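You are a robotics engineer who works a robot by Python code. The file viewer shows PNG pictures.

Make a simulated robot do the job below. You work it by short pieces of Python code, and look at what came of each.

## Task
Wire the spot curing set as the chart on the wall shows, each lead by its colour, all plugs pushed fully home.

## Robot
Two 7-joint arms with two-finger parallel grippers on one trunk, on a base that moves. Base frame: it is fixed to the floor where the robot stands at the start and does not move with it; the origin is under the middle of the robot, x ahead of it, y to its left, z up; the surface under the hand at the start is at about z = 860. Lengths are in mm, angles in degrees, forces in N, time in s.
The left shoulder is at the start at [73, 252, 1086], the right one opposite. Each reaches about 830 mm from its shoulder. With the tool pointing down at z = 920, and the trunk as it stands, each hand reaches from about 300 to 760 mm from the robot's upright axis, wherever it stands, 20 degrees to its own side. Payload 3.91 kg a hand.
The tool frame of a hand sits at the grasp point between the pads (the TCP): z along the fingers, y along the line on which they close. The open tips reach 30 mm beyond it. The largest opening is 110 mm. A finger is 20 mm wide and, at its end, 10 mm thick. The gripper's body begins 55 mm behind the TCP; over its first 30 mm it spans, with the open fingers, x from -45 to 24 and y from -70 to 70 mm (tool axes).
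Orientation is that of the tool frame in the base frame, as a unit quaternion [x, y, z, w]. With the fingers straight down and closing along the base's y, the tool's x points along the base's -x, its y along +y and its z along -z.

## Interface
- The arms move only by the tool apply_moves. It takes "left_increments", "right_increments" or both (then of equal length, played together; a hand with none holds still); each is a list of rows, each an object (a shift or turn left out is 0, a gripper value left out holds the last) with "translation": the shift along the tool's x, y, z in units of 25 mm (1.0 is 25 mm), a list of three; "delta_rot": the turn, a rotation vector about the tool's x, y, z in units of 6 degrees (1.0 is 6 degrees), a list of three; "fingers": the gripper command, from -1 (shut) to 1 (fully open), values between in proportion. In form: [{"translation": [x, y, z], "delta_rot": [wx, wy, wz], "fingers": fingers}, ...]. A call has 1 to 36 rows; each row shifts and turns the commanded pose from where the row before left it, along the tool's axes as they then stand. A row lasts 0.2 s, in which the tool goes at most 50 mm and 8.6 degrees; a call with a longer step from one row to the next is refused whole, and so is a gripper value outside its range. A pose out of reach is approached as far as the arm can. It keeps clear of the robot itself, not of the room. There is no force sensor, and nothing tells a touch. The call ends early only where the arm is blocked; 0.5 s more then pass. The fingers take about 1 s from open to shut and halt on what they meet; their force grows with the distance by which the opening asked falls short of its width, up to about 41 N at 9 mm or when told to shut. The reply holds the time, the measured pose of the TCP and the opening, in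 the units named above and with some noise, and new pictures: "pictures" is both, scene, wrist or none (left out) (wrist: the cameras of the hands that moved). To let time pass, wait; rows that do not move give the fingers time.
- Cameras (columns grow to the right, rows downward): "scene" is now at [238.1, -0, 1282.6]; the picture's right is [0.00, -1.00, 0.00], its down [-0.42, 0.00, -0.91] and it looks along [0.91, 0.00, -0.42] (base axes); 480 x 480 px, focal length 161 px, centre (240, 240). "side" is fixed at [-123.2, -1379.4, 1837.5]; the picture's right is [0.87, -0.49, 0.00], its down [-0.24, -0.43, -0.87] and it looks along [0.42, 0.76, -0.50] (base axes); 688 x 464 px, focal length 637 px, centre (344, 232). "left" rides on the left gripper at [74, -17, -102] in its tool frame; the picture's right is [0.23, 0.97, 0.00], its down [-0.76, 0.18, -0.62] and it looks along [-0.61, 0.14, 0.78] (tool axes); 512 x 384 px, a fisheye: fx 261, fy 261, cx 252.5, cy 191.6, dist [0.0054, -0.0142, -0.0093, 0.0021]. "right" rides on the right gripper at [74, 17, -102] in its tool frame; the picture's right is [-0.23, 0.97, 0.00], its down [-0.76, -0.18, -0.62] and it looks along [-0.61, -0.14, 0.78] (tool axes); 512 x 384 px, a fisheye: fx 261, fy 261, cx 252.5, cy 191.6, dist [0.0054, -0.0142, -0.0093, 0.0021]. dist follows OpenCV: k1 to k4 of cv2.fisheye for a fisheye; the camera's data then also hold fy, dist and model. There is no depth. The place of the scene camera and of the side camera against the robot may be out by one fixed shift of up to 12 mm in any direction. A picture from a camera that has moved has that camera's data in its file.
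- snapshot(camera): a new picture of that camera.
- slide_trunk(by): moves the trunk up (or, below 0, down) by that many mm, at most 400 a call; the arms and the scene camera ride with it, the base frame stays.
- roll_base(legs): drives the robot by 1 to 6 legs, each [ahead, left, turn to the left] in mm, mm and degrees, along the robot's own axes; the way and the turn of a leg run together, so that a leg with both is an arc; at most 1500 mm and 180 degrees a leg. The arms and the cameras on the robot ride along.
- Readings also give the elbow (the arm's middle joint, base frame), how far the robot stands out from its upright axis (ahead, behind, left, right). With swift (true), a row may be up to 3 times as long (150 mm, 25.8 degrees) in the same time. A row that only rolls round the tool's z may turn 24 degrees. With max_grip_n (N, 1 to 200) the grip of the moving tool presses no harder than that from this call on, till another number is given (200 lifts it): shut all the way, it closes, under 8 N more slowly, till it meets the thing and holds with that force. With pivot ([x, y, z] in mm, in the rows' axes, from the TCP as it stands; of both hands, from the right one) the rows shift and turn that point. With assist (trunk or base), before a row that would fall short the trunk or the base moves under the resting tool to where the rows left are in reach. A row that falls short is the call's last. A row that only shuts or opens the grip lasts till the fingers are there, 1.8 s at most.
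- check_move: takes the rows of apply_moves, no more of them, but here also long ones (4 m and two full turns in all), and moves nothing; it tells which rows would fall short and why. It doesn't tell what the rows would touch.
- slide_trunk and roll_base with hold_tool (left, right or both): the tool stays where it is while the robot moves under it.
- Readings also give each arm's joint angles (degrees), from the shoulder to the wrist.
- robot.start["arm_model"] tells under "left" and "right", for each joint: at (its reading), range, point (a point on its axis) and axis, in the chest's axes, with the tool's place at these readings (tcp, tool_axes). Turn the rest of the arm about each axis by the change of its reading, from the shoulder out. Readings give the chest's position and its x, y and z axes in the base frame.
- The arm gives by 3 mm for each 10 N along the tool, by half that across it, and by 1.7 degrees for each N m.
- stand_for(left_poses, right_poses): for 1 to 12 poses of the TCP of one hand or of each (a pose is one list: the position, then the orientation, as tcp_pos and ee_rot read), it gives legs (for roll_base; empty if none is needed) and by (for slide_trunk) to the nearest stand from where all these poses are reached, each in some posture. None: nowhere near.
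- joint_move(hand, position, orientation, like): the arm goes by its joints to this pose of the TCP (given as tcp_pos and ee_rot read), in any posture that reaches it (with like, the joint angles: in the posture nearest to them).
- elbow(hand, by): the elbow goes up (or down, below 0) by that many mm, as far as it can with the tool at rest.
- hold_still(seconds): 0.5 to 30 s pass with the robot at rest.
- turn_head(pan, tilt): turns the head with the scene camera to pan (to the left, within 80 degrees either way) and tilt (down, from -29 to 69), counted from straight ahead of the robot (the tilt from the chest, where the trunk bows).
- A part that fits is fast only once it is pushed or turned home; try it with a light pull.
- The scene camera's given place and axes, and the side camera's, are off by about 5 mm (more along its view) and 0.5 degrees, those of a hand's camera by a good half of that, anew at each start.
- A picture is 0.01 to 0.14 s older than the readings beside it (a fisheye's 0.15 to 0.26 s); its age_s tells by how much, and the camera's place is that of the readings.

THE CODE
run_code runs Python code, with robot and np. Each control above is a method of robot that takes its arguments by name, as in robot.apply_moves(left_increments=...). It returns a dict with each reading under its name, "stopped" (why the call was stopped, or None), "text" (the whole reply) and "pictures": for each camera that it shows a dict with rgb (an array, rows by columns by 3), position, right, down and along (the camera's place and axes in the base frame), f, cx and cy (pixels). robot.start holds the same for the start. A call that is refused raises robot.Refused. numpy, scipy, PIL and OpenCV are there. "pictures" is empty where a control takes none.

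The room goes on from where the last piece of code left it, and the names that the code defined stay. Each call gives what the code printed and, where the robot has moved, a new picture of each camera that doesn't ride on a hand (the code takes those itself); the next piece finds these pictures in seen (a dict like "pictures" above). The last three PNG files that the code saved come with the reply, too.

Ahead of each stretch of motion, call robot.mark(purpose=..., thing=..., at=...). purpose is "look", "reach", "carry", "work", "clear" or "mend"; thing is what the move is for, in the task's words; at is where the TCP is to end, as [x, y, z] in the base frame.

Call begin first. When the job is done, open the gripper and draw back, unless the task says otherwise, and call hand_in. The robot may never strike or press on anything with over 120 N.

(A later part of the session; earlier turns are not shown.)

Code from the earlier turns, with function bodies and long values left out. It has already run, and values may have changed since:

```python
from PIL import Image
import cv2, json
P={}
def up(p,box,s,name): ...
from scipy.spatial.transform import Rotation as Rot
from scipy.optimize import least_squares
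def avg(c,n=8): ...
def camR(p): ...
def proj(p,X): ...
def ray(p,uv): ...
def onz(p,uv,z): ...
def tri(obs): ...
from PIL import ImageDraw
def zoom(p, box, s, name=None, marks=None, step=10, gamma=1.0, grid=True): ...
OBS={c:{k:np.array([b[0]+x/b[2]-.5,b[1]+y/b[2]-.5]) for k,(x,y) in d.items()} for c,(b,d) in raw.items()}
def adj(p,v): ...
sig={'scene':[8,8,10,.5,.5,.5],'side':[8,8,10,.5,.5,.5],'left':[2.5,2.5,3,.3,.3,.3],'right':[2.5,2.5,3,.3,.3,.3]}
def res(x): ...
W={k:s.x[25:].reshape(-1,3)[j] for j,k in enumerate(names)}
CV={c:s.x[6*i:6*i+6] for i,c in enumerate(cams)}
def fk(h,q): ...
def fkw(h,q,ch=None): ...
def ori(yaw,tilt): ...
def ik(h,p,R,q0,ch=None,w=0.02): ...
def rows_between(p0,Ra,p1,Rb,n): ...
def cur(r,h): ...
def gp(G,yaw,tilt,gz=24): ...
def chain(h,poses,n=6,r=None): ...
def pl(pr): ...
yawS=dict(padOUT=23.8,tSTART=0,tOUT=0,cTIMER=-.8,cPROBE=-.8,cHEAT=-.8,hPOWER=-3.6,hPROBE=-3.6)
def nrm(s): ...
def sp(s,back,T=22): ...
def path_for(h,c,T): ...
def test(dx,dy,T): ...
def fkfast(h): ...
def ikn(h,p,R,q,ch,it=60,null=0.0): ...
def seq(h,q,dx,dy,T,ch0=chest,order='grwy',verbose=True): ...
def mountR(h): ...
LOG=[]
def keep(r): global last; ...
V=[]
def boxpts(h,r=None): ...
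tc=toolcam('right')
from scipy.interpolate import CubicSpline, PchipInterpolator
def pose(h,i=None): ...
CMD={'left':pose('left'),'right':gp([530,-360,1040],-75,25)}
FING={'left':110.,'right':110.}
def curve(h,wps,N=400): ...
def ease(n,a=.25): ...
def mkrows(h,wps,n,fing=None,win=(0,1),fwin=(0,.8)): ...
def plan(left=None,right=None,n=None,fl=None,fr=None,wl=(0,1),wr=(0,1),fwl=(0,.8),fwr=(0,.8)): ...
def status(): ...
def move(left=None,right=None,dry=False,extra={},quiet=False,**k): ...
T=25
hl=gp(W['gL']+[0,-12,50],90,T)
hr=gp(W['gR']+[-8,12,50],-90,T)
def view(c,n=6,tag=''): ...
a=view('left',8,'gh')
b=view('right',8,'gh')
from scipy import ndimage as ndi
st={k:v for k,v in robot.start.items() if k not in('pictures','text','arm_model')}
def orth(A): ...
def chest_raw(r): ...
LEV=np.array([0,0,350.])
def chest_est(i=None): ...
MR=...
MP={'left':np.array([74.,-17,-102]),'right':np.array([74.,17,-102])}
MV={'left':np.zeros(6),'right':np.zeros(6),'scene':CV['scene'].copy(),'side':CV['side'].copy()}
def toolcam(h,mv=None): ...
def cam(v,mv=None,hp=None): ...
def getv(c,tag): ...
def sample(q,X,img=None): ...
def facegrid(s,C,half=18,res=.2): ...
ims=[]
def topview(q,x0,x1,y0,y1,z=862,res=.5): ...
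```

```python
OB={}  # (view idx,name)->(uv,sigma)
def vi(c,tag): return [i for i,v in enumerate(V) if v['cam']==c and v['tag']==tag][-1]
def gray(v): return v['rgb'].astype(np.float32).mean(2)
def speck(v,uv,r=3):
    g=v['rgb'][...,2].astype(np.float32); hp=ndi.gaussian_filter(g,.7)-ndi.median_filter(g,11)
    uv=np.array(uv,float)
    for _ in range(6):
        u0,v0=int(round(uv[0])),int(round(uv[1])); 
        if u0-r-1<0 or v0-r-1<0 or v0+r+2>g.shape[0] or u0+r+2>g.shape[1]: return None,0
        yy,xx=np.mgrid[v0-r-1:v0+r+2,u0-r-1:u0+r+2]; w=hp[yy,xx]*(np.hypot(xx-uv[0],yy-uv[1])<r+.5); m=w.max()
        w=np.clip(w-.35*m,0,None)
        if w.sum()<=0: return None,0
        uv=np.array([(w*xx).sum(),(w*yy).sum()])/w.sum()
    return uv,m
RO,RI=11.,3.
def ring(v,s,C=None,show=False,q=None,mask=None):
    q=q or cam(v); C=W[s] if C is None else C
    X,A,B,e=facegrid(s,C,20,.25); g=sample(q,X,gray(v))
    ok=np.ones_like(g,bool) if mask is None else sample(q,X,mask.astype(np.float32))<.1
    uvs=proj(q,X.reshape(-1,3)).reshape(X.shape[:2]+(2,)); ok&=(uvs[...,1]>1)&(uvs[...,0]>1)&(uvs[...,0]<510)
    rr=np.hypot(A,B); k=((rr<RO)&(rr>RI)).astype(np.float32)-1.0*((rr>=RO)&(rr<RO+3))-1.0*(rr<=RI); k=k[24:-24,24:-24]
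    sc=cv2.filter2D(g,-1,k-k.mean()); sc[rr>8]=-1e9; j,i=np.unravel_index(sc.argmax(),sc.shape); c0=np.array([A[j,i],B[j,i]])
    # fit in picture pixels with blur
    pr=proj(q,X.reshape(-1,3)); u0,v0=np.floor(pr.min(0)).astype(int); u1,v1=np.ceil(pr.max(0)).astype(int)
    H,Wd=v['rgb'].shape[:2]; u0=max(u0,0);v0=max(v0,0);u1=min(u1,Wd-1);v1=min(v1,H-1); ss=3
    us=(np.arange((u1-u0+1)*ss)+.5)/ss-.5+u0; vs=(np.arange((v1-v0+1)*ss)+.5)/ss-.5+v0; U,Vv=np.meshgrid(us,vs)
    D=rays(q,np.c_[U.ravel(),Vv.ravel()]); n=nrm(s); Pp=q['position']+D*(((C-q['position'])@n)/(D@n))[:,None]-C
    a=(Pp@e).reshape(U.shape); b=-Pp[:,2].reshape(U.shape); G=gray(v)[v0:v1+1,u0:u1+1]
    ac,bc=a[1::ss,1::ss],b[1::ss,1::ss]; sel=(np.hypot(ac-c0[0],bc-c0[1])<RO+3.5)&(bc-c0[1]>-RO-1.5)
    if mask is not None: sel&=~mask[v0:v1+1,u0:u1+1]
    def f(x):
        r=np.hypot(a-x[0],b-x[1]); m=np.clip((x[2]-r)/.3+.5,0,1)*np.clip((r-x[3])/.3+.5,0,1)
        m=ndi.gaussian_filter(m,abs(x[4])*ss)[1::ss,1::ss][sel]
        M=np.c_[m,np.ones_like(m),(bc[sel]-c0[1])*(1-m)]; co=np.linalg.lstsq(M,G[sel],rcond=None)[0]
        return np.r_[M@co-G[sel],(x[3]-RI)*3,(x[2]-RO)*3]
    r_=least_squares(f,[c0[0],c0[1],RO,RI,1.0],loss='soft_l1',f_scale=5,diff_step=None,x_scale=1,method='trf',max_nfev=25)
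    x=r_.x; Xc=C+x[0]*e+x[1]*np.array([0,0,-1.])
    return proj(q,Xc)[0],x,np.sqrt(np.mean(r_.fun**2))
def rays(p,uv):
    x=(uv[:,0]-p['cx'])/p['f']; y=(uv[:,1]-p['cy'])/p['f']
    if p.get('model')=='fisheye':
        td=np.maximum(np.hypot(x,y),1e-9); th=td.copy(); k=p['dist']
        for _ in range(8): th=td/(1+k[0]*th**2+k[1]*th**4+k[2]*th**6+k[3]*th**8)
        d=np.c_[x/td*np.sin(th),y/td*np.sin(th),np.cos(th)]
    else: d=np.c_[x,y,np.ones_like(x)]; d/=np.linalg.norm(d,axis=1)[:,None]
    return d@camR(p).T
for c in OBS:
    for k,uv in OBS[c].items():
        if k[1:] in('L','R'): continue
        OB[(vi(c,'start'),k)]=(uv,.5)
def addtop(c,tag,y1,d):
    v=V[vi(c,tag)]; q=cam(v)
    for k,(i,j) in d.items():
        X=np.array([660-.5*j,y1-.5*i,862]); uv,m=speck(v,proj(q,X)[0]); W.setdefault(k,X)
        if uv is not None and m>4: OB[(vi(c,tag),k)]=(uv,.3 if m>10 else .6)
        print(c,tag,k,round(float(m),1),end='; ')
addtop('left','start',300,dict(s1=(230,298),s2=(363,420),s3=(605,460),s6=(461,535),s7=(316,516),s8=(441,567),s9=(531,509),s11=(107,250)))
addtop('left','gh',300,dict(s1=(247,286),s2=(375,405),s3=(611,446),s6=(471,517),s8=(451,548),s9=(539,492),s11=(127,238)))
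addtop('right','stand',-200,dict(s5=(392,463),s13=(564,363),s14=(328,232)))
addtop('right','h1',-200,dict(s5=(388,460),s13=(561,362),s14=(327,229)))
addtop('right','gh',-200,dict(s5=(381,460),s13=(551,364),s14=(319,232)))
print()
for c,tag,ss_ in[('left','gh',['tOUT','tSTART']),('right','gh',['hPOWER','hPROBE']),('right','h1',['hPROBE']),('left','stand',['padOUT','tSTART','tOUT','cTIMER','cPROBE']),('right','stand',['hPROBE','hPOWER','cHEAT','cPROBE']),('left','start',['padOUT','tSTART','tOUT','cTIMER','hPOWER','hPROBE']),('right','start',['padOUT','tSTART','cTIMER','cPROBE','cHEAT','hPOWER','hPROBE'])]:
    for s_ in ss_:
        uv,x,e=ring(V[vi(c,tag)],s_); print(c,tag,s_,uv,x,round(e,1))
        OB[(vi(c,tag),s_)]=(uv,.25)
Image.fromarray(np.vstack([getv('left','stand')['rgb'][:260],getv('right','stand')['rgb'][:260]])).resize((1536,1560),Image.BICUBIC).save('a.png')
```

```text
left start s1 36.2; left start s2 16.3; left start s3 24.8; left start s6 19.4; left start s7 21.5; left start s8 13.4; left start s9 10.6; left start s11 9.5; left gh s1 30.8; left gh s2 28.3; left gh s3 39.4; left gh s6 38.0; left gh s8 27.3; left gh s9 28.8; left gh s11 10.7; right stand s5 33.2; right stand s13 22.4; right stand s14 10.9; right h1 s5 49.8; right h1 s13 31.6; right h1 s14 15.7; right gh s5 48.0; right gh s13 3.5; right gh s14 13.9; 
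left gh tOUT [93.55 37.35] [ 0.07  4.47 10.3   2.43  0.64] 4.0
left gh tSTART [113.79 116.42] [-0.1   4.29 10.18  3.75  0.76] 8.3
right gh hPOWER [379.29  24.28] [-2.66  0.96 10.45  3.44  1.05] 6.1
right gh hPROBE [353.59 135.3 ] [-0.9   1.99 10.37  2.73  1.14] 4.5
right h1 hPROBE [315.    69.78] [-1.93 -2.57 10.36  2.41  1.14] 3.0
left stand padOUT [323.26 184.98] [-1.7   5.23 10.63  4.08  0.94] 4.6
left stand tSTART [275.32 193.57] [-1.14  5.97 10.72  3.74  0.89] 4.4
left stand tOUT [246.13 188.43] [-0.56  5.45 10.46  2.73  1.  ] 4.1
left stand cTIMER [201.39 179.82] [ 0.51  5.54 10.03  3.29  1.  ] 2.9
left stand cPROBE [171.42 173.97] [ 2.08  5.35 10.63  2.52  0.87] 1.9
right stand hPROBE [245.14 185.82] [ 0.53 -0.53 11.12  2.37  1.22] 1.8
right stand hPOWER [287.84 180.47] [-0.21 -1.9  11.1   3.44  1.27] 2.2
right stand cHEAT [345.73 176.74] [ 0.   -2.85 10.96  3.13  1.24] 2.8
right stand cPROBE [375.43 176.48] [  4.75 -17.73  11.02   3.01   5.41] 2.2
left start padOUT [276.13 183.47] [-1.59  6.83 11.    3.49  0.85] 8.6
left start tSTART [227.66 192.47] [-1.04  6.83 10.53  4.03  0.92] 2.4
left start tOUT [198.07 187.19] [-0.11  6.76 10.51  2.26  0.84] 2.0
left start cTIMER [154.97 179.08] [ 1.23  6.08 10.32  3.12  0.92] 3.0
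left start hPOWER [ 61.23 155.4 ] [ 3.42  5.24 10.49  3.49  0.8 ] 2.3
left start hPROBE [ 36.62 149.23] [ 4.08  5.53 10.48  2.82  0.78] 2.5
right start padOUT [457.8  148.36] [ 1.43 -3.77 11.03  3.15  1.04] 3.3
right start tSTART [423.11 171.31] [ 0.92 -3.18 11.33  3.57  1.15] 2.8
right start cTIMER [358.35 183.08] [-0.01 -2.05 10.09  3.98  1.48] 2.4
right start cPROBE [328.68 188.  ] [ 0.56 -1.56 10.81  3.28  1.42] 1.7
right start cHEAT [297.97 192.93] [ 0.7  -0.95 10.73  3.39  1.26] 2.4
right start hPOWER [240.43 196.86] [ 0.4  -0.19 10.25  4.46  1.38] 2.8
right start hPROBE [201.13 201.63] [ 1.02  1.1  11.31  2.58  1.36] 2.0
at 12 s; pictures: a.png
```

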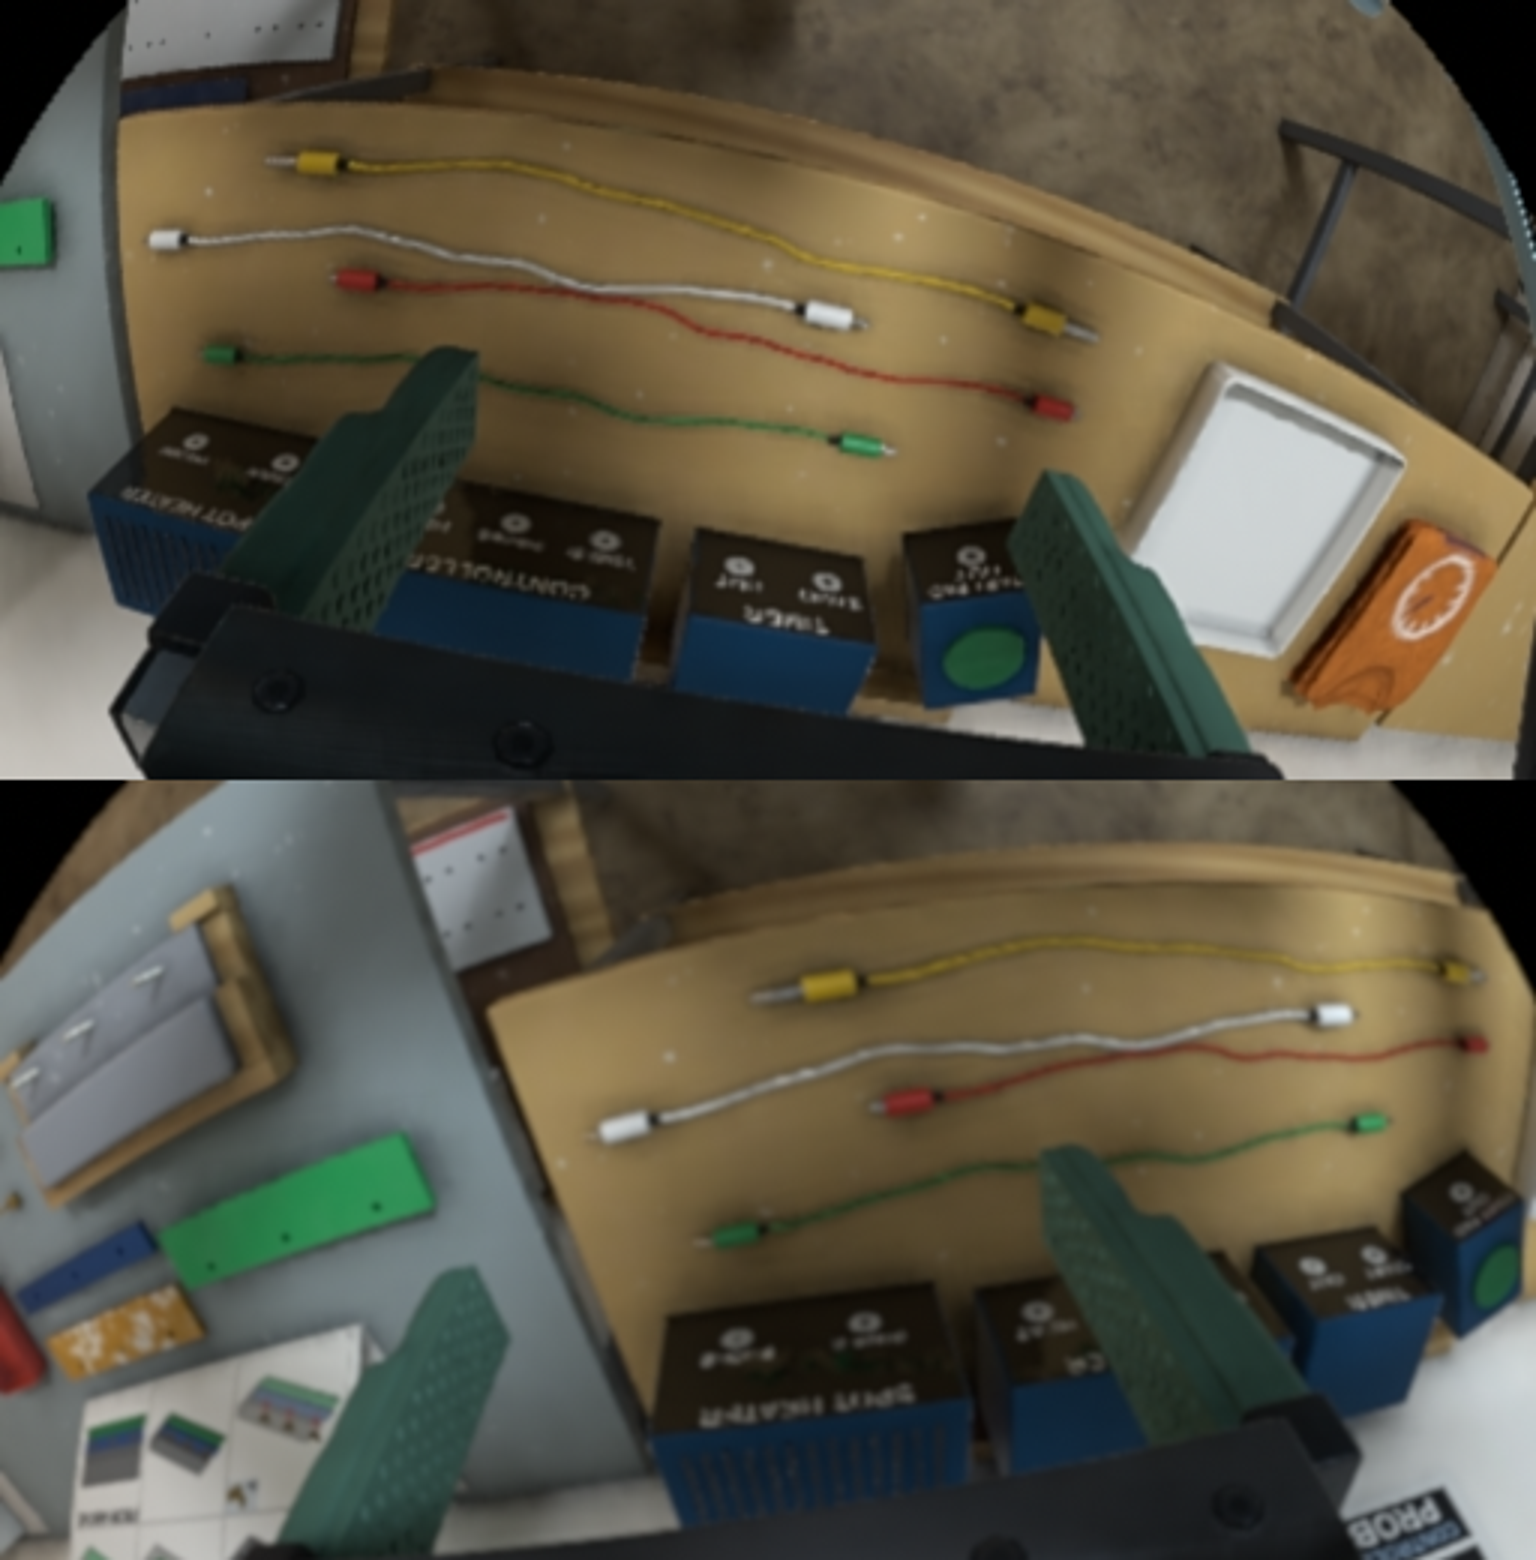

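```python
OB.pop((vi('right','stand'),'cPROBE'))
RO=10.4
def px(b,x,y): return np.array([b[0]+x/b[2]-.5,b[1]+y/b[2]-.5])
FOB=[('left',110.1,-1,1,px((60,90,4),398,109)),('left',110.1,1,1,px((60,90,4),1153,267)),('left',110.1,1,-1,px((60,90,4),1105,362)),
('right',110.1,-1,1,px((60,90,4),392,291)),('right',110.1,-1,-1,px((60,90,4),439,382)),('right',110.1,1,1,px((60,90,4),1146,133)),
('left',36.4,-1,1,px((0,0,3),676,386)),('left',36.4,1,1,px((0,0,3),874,427)),('left',36.4,1,-1,px((0,0,3),844,510)),
('right',35.5,-1,1,px((0,0,3),647,445)),('right',35.5,-1,-1,px((0,0,3),673,525)),('right',35.5,1,1,px((0,0,3),843,405))]
OB[(vi('left','gh'),'pBR')]=(px((0,0,3),514,385),.7)
OB[(vi('right','gh'),'hBR')]=(px((0,0,3),997,416),.7)
OB[(vi('right','h1'),'hBR')]=(px((0,0,3),891,254),.7)
OB[(vi('right','h1'),'hTR')]=(px((0,0,3),962,483),.7)
ZT=861.; DV={}
from scipy.sparse import lil_matrix
SOCK=list(yawS)
def BA(verbose=True):
    global ZT,FP
    nm=sorted({k for _,k in OB}); vs=sorted({i for i,_ in OB if V[i]['cam'] in('left','right')}); allv=sorted({i for i,_ in OB})
    hp={i:pose(V[i]['cam'],V[i]['i']) for i in vs}; cs=['left','right','scene','side']
    by={i:([nm.index(k) for j,k in OB if j==i],np.array([OB[o][0] for o in OB if o[0]==i]),np.array([OB[o][1] for o in OB if o[0]==i])) for i in allv}
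    n0=24+4; n1=n0+6*len(vs)
    def res(x,det=False):
        r=[];X=x[n1:].reshape(-1,3); zt,zs,dl,aw=x[24:28]; D={}
        for j,c in enumerate(cs): r.append(x[6*j:6*j+6]/sig[c])
        for i in allv:
            c=V[i]['cam']; mv=x[6*cs.index(c):][:6]; h_=None
            if i in hp:
                d=x[n0+6*vs.index(i):][:6]; r.append(d/[.5,.5,.5,.05,.05,.05]); h_=(hp[i][0]+d[:3],Rot.from_rotvec(np.radians(d[3:])).as_matrix()@hp[i][1])
            idx,uv,sg=by[i]; e=proj(cam(V[i],mv,h_),X[idx])-uv; r.append((e/sg[:,None]).ravel()); D[i]=e
        for h,w,sy,sx,uv in FOB:
            e=proj(toolcam(h,x[6*cs.index(h):][:6]),[sx*aw,sy*(w/2+dl),30])[0]-uv; r.append(e/.8); D[(h,w,sy,sx)]=e
        r.append([(X[j,2]-zt)/(.2 if k[0]=='s' else 1.) for j,k in enumerate(nm) if k[0]=='s' or k[1:] in('BL','BR')])
        r.append([(X[j,2]-zs)/.3 for j,k in enumerate(nm) if k in SOCK]); r.append([(aw-10)/.5,dl/2])
        return D if det else np.concatenate(r)
    x0=np.r_[np.concatenate([MV[c] for c in cs]),ZT,W['tOUT'][2],0,10,np.zeros(6*len(vs)),np.array([W[k] for k in nm]).ravel()]
    s=least_squares(res,x0,loss='soft_l1',max_nfev=25); x=s.x
    for j,c in enumerate(cs): MV[c]=x[6*j:6*j+6].copy()
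    ZT=x[24]; FP=x[26:28]
    for j,k in enumerate(nm): W[k]=x[n1:].reshape(-1,3)[j].copy()
    for j,i in enumerate(vs): DV[i]=x[n0+6*j:][:6].copy()
    sd=np.sqrt(np.diag(np.linalg.pinv(s.jac.T@s.jac)))
    print('rms',np.sqrt(np.mean(s.fun**2)),'zt,zs,dl,aw',x[24:28],sd[24:28]); print('mount',x[:12],'\n   sd',sd[:12])
    if verbose:
        D=res(x,True)
        for i in allv: print(V[i]['cam'],V[i]['tag'],'rms',np.sqrt((D[i]**2).mean()).round(2),DV.get(i))
        print([D[k].round(1).tolist() for k in D if isinstance(k,tuple)])
    for k in SOCK: print(k,W[k],sd[n1+3*nm.index(k):][:3])
BA()
for b in 'ptch':
    d=(W[b+'BL']+W[b+'TL']-W[b+'BR']-W[b+'TR'])/2; print(b,d,np.degrees(np.arctan2(-d[0],d[1])))
```

```text
rms 0.5342146779052224 zt,zs,dl,aw [860.9  900.56   1.27   9.5 ] [1.06 1.03 0.23 0.19]
mount [-1.66  1.11  0.87 -0.25  0.14 -0.    1.3  -2.15  1.37 -0.18  0.02 -0.36] 
   sd [0.43 0.38 0.64 0.09 0.08 0.08 0.35 0.39 0.66 0.11 0.09 0.08]
left stand rms 0.07 [-0.17  0.25 -0.24  0.01  0.02  0.02]
right stand rms 0.17 [ 0.07  0.03 -0.19  0.01  0.   -0.01]
right h1 rms 0.27 [-0.61  0.05  0.04 -0.    0.04  0.02]
left gh rms 0.12 [-0.16 -0.08  1.66  0.01  0.01  0.01]
right gh rms 0.22 [ 0.19 -2.08  1.81 -0.01 -0.    0.  ]
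left start rms 0.17 [ 0.24 -0.18  0.08 -0.01 -0.02 -0.02]
right start rms 0.2 [ 0.09 -0.19  0.25 -0.   -0.   -0.01]
scene start rms 0.2 None
side start rms 0.18 None
[[1.0, -0.0], [-0.7, -0.2], [-0.7, 0.3], [0.1, -1.3], [0.2, 0.1], [-0.0, 0.3], [-0.9, -0.3], [0.2, 0.3], [0.7, -0.7], [-0.5, -0.3], [0.2, -0.4], [0.3, -0.4]]
padOUT [589.93 182.58 900.55] [0.8  0.78 1.08]
tSTART [636.    88.7  900.58] [0.68 0.65 1.05]
tOUT [635.94  24.72 900.59] [0.68 0.56 1.05]
cTIMER [635.08 -70.63 900.59] [0.71 0.58 1.07]
cPROBE [ 633.81 -134.78  900.58] [0.75 0.64 1.07]
cHEAT [ 632.74 -198.18  900.55] [0.75 0.7  1.07]
hPOWER [ 616.89 -314.53  900.54] [0.6  0.62 1.07]
hPROBE [ 611.3  -398.49  900.52] [0.57 0.73 1.04]
p [-34.96  79.99   0.5 ] 23.604743282514708
t [ -0.19 128.68  -0.08] 0.08669127096853901
c [  2.56 198.81   0.27] -0.7377456304267461
h [ 11.56 187.35   0.42] -3.5308905330217857
at 12 s; pictures: none, as the robot has not moved
```

```python
KCH=np.array([3.,0,-13])
def pitch(A): return np.degrees(np.arcsin(A[0,2]))
def chest_est(i=None):
    r=LOG[-1 if i is None else i]; c,A=chest_raw(r); es=[];ws=[]
    for x in LOG:
        if x['trunk travel left (down, up)']==r['trunk travel left (down, up)'] and np.abs(np.array(x['robot x, y, heading'])-r['robot x, y, heading']).max()<2.5:
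            cx,Ax=chest_raw(x); dp=pitch(A)-pitch(Ax)
            es.append(cx+KCH*dp); ws.append(1/(.36+(3*dp)**2))
    return np.average(es,0,ws),A
BA()
def camA(i):
    v=V[i]; p,R=pose(v['cam'],v['i']); d=DV.get(i,np.zeros(6))
    return cam(v,None,(p+d[:3],Rot.from_rotvec(np.radians(d[3:])).as_matrix()@R))
def circ(C,d,r,n=48):
    d=d/np.linalg.norm(d); a=np.cross(d,[0.1,0.2,1.]); a/=np.linalg.norm(a); b=np.cross(d,a); t=np.linspace(0,2*np.pi,n,endpoint=False)
    return C+r*(np.outer(np.cos(t),a)+np.outer(np.sin(t),b))
from scipy.spatial import ConvexHull
def hull_sd(pts,U):
    e=ConvexHull(pts).equations; return (U@e[:,:2].T+e[:,2]).max(1)
def colmap(rgb,c):
    f=rgb.astype(np.float32); R,G,B=f[...,0],f[...,1],f[...,2]; S=R+G+B+20
    return {'g':(G-R)/S,'r':(R-G)/S,'y':(R+G-2*B)/S,'w':(B-R)/S}[c]
def dirv(yaw,pit=0): a,b=np.radians([yaw,pit]); return np.array([np.cos(a)*np.cos(b),np.sin(a)*np.cos(b),np.sin(b)])
def hullpts(q,C,d,r,L): return proj(q,np.vstack([circ(C-d*L/2,d,r),circ(C+d*L/2,d,r)]))
def fit_table(c,k,views,r0=7,L0=31,fixed=False,yaw0=None):
    yaw0=yaw0 if yaw0 is not None else (90 if k[1]=='L' else -90)
    x=np.array([W[k][0],W[k][1],yaw0,r0,L0],float); qs=[camA(i) for i in views]; ms=[colmap(V[i]['rgb'],c) for i in views]
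    for it in range(3):
        data=[]
        for q,m in zip(qs,ms):
            C=np.array([x[0],x[1],ZT+x[3]]); d=dirv(x[2]); hp_=hullpts(q,C,d,x[3],x[4])
            lo=np.maximum(np.floor(hp_.min(0)-8),0).astype(int); hi=np.minimum(np.ceil(hp_.max(0)+8),[511,383]).astype(int)
            U=np.stack(np.meshgrid(np.arange(lo[0],hi[0]),np.arange(lo[1],hi[1])),-1).reshape(-1,2)
            sd=hull_sd(hp_,U); boot=hull_sd(hullpts(q,C-d*(x[4]/2+14),d,4.5,28),U); pin=hull_sd(hullpts(q,C+d*(x[4]/2+6),d,3,12),U)
            sel=(np.abs(sd)<(6,4,3.5)[it])&(boot>1.5)&((pin>1)|(sd<0)); val=m[U[:,1],U[:,0]]
            fg=np.median(val[(sd<-1.5)&(boot>1.5)]); bg=np.median(val[(sd>3)&(sd<7)&(boot>1.5)])
            data.append((q,U[sel],np.clip((val[sel]-bg)/(fg-bg),-.1,1.1)))
        def f(x):
            C=np.array([x[0],x[1],ZT+x[3]]); d=dirv(x[2]); out=[]
            for q,U,a in data: out.append(1/(1+np.exp(hull_sd(hullpts(q,C,d,x[3],x[4]),U)/.65))-a)
            return np.r_[np.concatenate(out),(x[3]-r0)*(30 if fixed else .01),(x[4]-L0)*(30 if fixed else .01)]
        x=least_squares(f,x,loss='soft_l1',f_scale=.2).x
    C=np.array([x[0],x[1],ZT+x[3]]); return C,x[2],x[3],x[4]
def overlay(q,rgb,C,d,r,L,s=8,half=36,gamma=.7,extra=()):
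    c=proj(q,C)[0].round().astype(int); box=(c[0]-half,c[1]-half,c[0]+half,c[1]+half)
    im=zoom({'rgb':rgb},box,s,gamma=gamma); dr=ImageDraw.Draw(im)
    for pts in [circ(C-d*L/2,d,r),circ(C+d*L/2,d,r)]+list(extra):
        uv=(proj(q,pts)-box[:2]+.5)*s
        for u in uv: dr.ellipse([u[0]-1,u[1]-1,u[0]+1,u[1]+1],fill=(255,0,255))
    return np.array(im)
ims=[]
for k,views in(('gL',[vi('left','gh')]),('gR',[vi('right','gh')]),('gR',[vi('right','h1')]),('gL',[vi('left','start')])):
    C,yaw,r,L=fit_table('g',k,views); print(k,C,yaw,r,L)
    ims.append(overlay(camA(views[0]),V[views[0]]['rgb'],C,dirv(yaw),r,L,s=6))
Image.fromarray(np.hstack(ims)).save('a.png')
```

```text
rms 0.4230312631785695 zt,zs,dl,aw [859.55 899.37   1.07   9.5 ] [0.61 0.66 0.23 0.19]
mount [-1.75  0.82  1.68 -0.27  0.19  0.01  1.16 -2.26  2.17 -0.13  0.07 -0.35] 
   sd [0.4  0.35 0.67 0.08 0.09 0.07 0.35 0.36 0.72 0.09 0.09 0.08]
left stand rms 0.06 [-0.08  0.36 -0.08  0.02  0.01  0.02]
right stand rms 0.15 [ 0.23  0.05 -0.02  0.01 -0.01 -0.01]
right h1 rms 0.28 [-0.49  0.77 -0.09  0.01  0.04  0.02]
left gh rms 0.07 [ 0.05 -0.23 -0.08  0.    0.    0.01]
right gh rms 0.23 [ 0.12 -1.06  0.07 -0.01 -0.    0.  ]
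left start rms 0.18 [-0.03 -0.02  0.15 -0.01 -0.01 -0.02]
right start rms 0.17 [ 0.13 -0.09  0.08 -0.01 -0.   -0.01]
scene start rms 0.2 None
side start rms 0.18 None
[[0.7, 0.1], [-0.6, -0.0], [-0.6, 0.5], [-0.2, -1.1], [0.1, 0.4], [0.1, 0.4], [-0.8, -0.1], [0.0, 0.4], [0.5, -0.5], [-0.4, -0.2], [0.4, -0.1], [0.1, -0.3]]
padOUT [590.27 183.3  899.36] [0.77 0.74 0.72]
tSTART [636.41  89.33 899.38] [0.64 0.65 0.67]
tOUT [636.38  25.32 899.4 ] [0.64 0.58 0.7 ]
cTIMER [635.38 -70.08 899.39] [0.68 0.6  0.72]
cPROBE [ 634.1  -134.24  899.38] [0.72 0.65 0.72]
cHEAT [ 632.94 -197.76  899.36] [0.73 0.72 0.72]
hPOWER [ 617.11 -314.12  899.33] [0.56 0.64 0.72]
hPROBE [ 611.49 -398.12  899.35] [0.53 0.74 0.66]
gL [540.83  88.37 866.03] 92.53151118442253 6.475622353792598 26.706949581956618
gR [ 553.56 -385.38  866.22] -88.36357920675302 6.6686449911791525 24.86769352708392
gR [ 553.61 -385.24  866.46] -89.20230363665424 6.904471585974193 25.262889358845523
gL [540.88  87.54 866.42] 92.27988826481008 6.862918344541951 26.09386703957531
at 12 s; pictures: a.png
```

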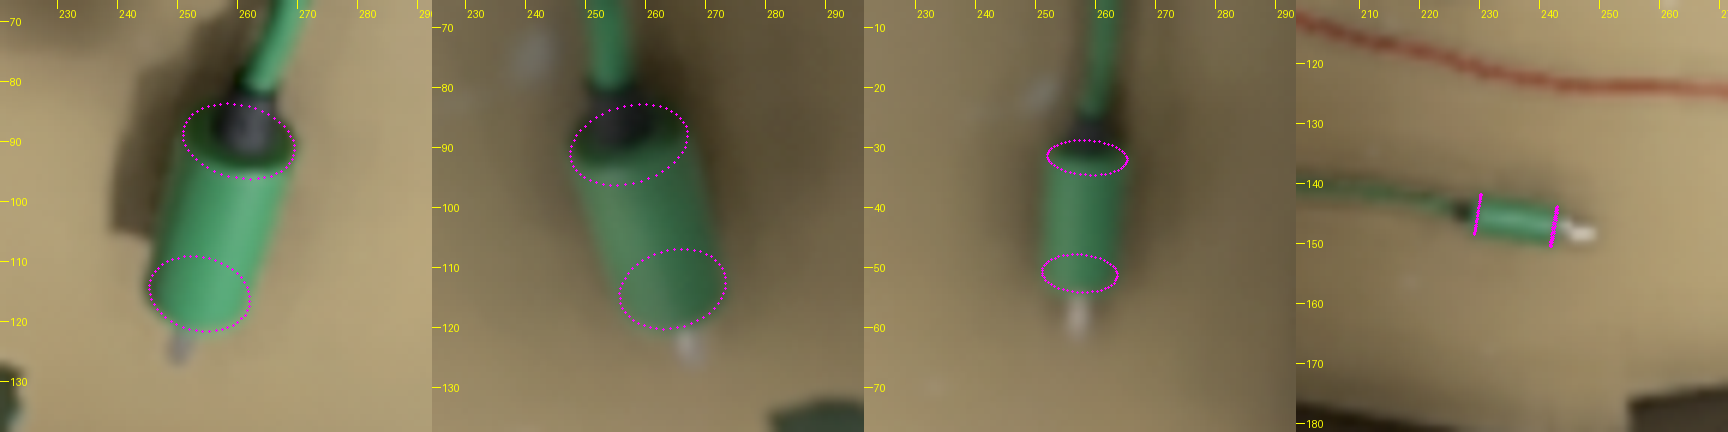

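```python
status()
ZT=859.7
PL={'gL':(np.array([540.8,88.3,ZT+6.5]),92.4),'gR':(np.array([553.6,-385.3,ZT+6.5]),-88.8)}
GEO={'g':(6.5,27.)}
T=20
def gzfor(r,T,clear=1.0): return 30-((r-clear)-10*np.sin(np.radians(T)))/np.cos(np.radians(T))
GZ=gzfor(6.5,T); print(GZ)
def dev(h): return pose(h)[0]-CMD[h][0]
def shift(pr,d): return (pr[0]+np.array(d,float),pr[1])
gl=gp(PL['gL'][0]-dirv(92.4)*.5,92,T,GZ); gr=gp(PL['gR'][0]-dirv(-89)*.5+[-5,0,0],-90.5,T,GZ)
print(dev('left'),dev('right'))
print(move(left=[shift(gl,[0,-1,14]),gl],right=[shift(gr,[-1,1,14]),gr],dry=True))
```

```text
left pos [540.76  64.32 943.22] dev(world) [ 1.18 -0.35  0.98] rot [ 0.04  0.06 -0.17] w 36.4 q [138.0, 22.3, -108.8, 94.3, 96.1, -100.5, 157.6] read-fk [ 0.54 -0.02 -0.42]
right pos [ 543.59 -363.51  942.63] dev(world) [ 0.54  0.82 -0.33] rot [-0.06  0.16 -0.  ] w 35.5 q [140.8, 36.1, -113.0, 100.0, -88.1, 98.7, -30.6] read-fk [-0.79 -0.59  0.87]
t 12.3 stopped None chest [75.2, -99.0, 1098.7] [0.8612, 0.0, -0.5083] [-350.0, 164.0]
27.786724594044507
[ 1.18 -0.35  0.98] [ 0.54  0.82 -0.33]
3 rows: every row is in reach
False
at 12 s; pictures: scene, side
```

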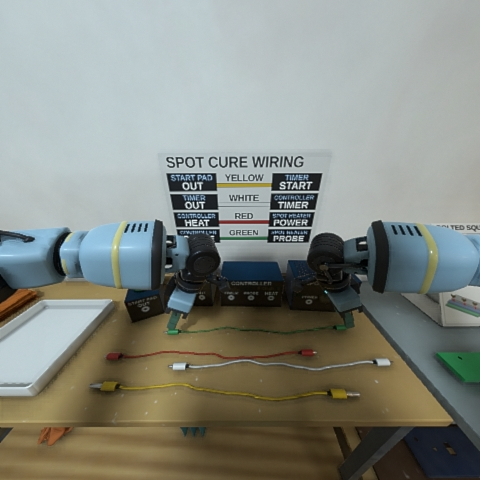

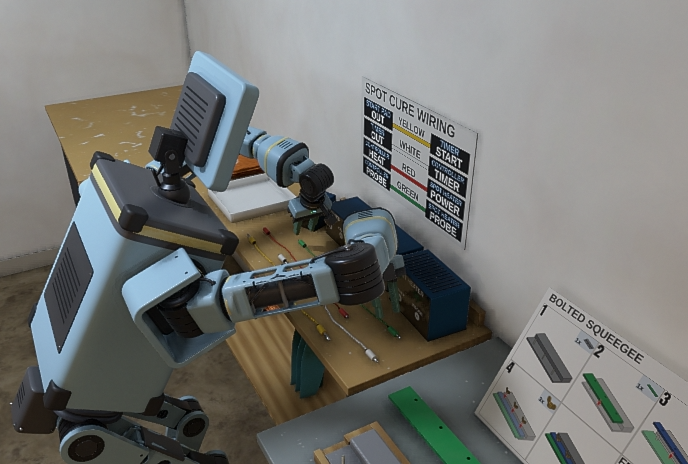

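```python
gl=shift(gl,[-1.2,.3,-.8]); gr=shift(gr,[-.5,0,.3])
robot.mark(purpose='reach',thing='green lead, both plugs',at=[float(x) for x in gl[0]])
move(left=[shift(gl,[0,-1,14]),gl],right=[shift(gr,[-1,1,14]),gr],n=7)
ims=[]
for h,k in(('left','gL'),('right','gR')):
    v=view(h,8,'gd'); W[k]=PL[k][0]; C,yaw,r,L=fit_table('g',k,[len(V)-1],6.5,27); p,R=pose(h)
    print(k,C,yaw,r,L,'tool',R.T@(C-p),'tip z',(p+R@[10,0,30])[2])
    ims.append(overlay(camA(len(V)-1),v['rgb'],C,dirv(yaw),r,L,s=6,half=70))
Image.fromarray(np.hstack(ims)).save('a.png')
Image.fromarray(V[-1]['rgb']).resize((1024,768),Image.BICUBIC).save('b.png')
```

```text
7 rows
left pos [540.2   77.55 892.53] dev(world) [ 0.25 -1.05  1.02] rot [ 0.05  0.1  -0.34] w 36.4 q [134.3, 26.4, -110.5, 96.7, 93.5, -93.3, 159.1] read-fk [0.2  0.15 0.47]
right pos [ 547.85 -375.14  892.58] dev(world) [-0.32  0.16 -0.03] rot [-0.17  0.14  0.15] w 35.5 q [137.2, 39.1, -114.9, 100.0, -90.3, 91.1, -31.6] read-fk [-0.05 -0.46  0.22]
t 14.2 stopped None chest [76.2, -101.3, 1095.3] [0.8588, 0.0, -0.5123] [-350.0, 164.0]
gL [540.73  87.95 866.22] 92.12314116950078 6.518423761162322 28.426924387437968 tool [-0.73 -0.88 28.28] tip z 860.9235814779848
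gR [ 553.04 -384.56  866.34] -88.02792487216105 6.644501816090582 26.95890596715562 tool [ 0.23  5.31 27.85] tip z 860.9710078672214
at 14 s; pictures: scene, side, a.png, b.png
```

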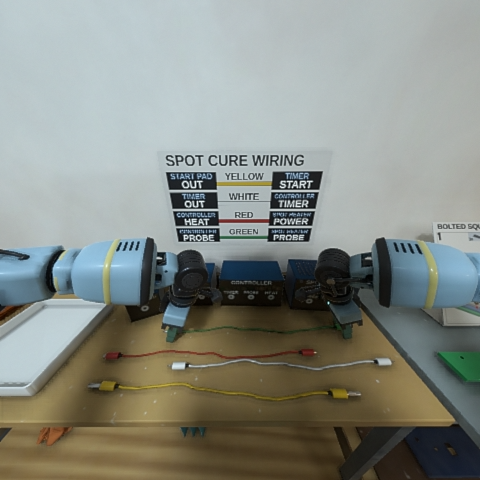

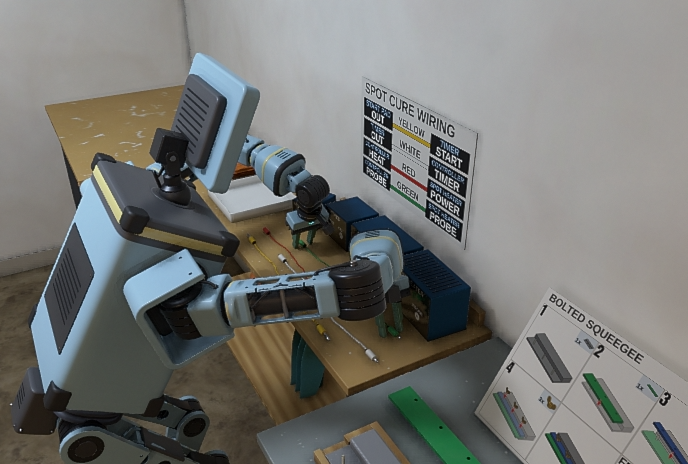

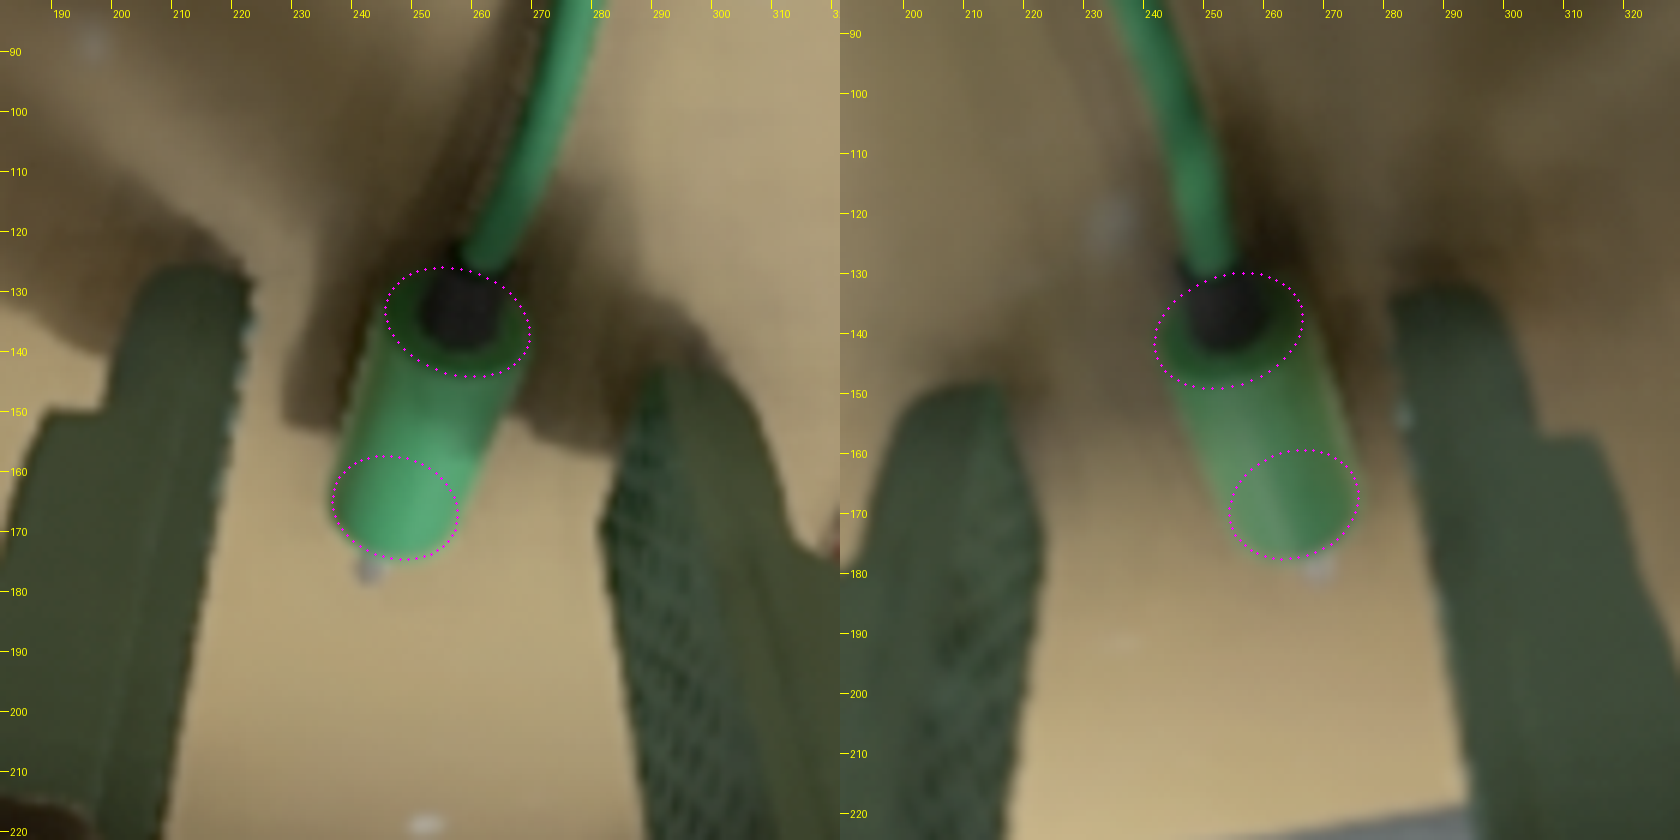

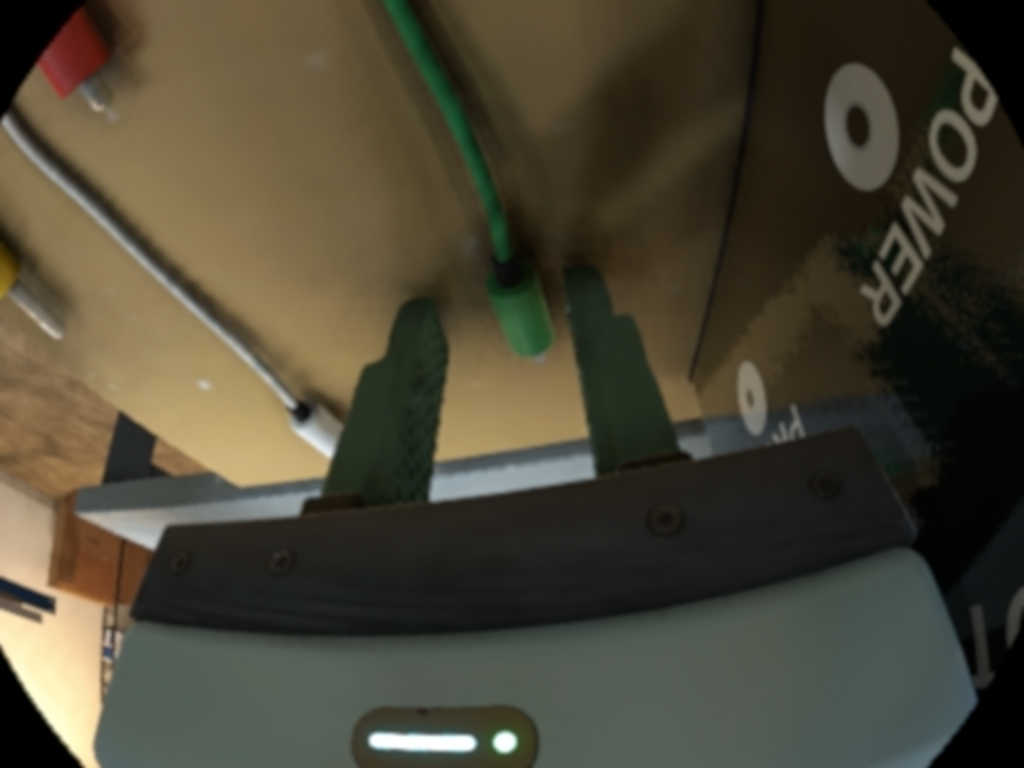

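```python
def grip(left=None,right=None,n=1,**ex):
    kw={}
    for h,w in(('left',left),('right',right)):
        if w is not None: kw[h+'_increments']=[dict(fingers=float(w/55-1))]*n; FING[h]=w
    r=keep(robot.apply_moves(**kw,**ex)); status(); return r
grip(0,0)
ims=[]
for h,k in(('left','gL'),('right','gR')):
    v=view(h,8,'gc'); ims.append(np.array(zoom(v,(195,100,315,220),7,gamma=.7)))
Image.fromarray(np.hstack(ims)).save('a.png')
```

```text
left pos [540.28  77.82 892.73] dev(world) [ 0.32 -0.78  1.22] rot [0.1  0.05 0.17] w 12.5 q [134.3, 26.4, -110.5, 96.6, 93.6, -93.4, 159.5] read-fk [ 0.22 -0.02  0.17]
right pos [ 547.9  -375.24  892.6 ] dev(world) [-0.28  0.06 -0.01] rot [-0.17  0.14  0.15] w 12.5 q [137.2, 39.1, -114.9, 100.0, -90.3, 91.1, -31.6] read-fk [-0.1  -0.36  0.3 ]
t 14.7 stopped None chest [76.2, -101.3, 1095.3] [0.8588, 0.0, -0.5123] [-350.0, 164.0]
at 15 s; pictures: scene, side, a.png
```

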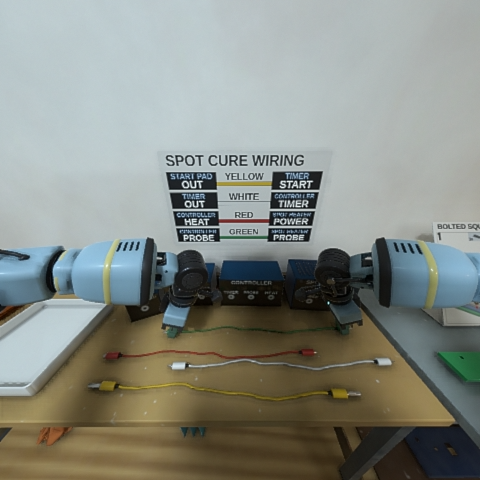

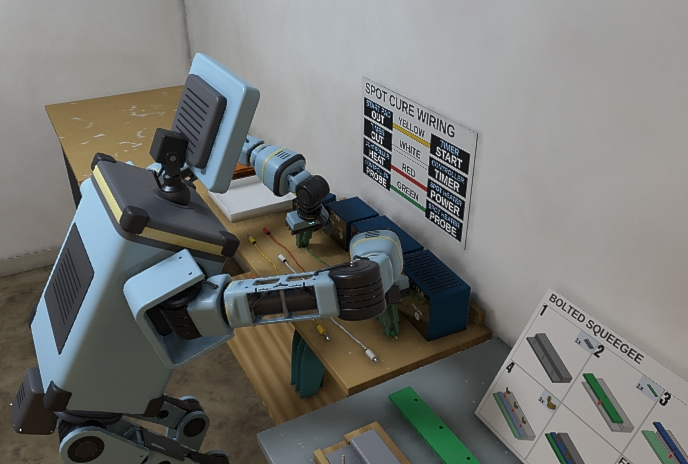

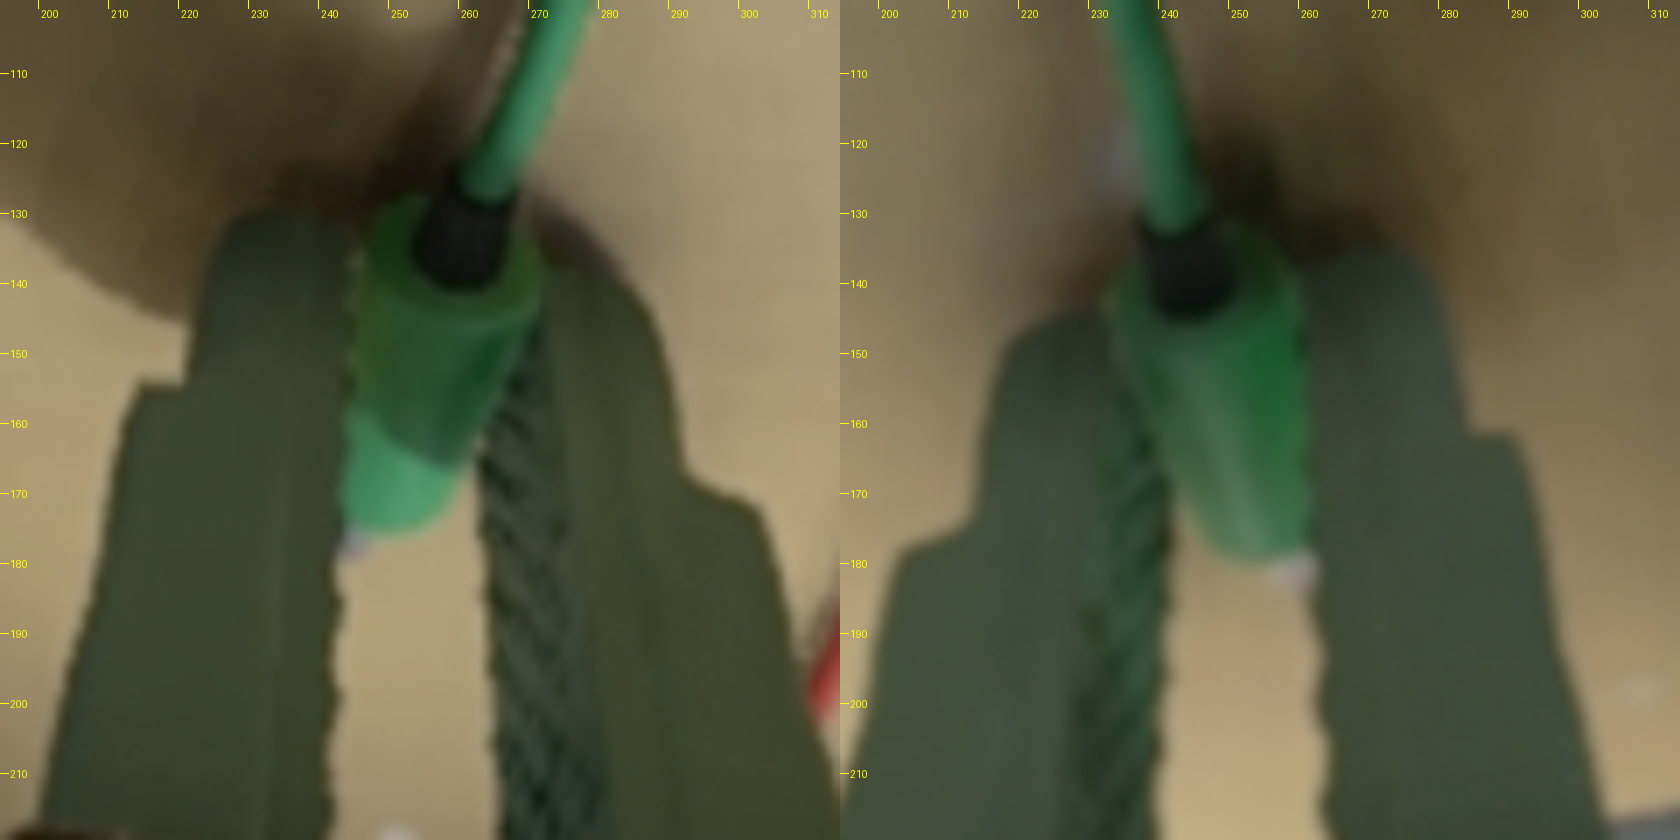

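```python
def axis_s(q,uv,C,d):
    r_=ray(q,uv); M=np.c_[d,-r_]; s_=np.linalg.lstsq(M,q['position']-C,rcond=None)[0]; return s_[0],np.linalg.norm(M@s_-(q['position']-C))
def rectplug(q,C,d,up=np.array([0,0,1.]),res=.15):
    e=np.cross(up,d); a=np.arange(-30,50,res); b=np.arange(-14,14,res); A,B=np.meshgrid(a,b)
    im=sample(q,C+A[...,None]*d+B[...,None]*e); im=(255*(im/255.)**.7).astype(np.uint8).copy()
    for s_ in range(-30,50,5):
        i=int((s_+30)/res); im[:(14 if s_%10==0 else 7),i]=(255,255,0)
        if s_%10==0: cv2.putText(im,str(s_),(i+2,26),0,.4,(255,255,0))
    im[len(b)//2,::6]=(255,0,255); return im
CgL,CgR=np.array([540.8,88.0,866.2]),np.array([553.3,-384.9,866.2])
rows_=[np.hstack([rectplug(camA(vi('left',t)),CgL,dirv(92.3)) for t in ts]) for ts in(('stand','gh','gd'),)]+[np.hstack([rectplug(camA(vi('right',t)),CgR,dirv(-88.3)) for t in('h1','gh','gd')])]
GH={}
r3=[]
for h in('left','right'):
    p,R=pose(h); d=R@np.array([-np.cos(np.radians(T)),0,np.sin(np.radians(T))]); d[2]=0; d/=np.linalg.norm(d)
    gz=(ZT+6.5-p[2])/R[2,2]; G=p+gz*R[:,2]; print(h,gz,G,d)
    q=camA(vi(h,'gc')); r3.append(rectplug(q,G,d))
    GH[h]=(G,d)
rows_.append(np.hstack(r3+[r3[0]*0]))
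Image.fromarray(np.vstack(rows_)).save('a.png')
Image.fromarray(np.hstack([overlay(camA(vi(h,'gc')),getv(h,'gc')['rgb'],GH[h][0]+GH[h][1]*s_,GH[h][1],6.5,27.5,s=10,half=40,extra=[circ(GH[h][0]+GH[h][1]*(s_+27.5),GH[h][1],2,20)]) for h,s_ in(('left',.7),('right',0))])).save('b.png')
```

```text
left 28.24689756743779 [539.89  87.52 866.2 ] [-0.04  1.    0.  ]
right 28.129254415291772 [ 547.77 -384.94  866.2 ] [-0.01 -1.    0.  ]
at 15 s; pictures: a.png, b.png
```

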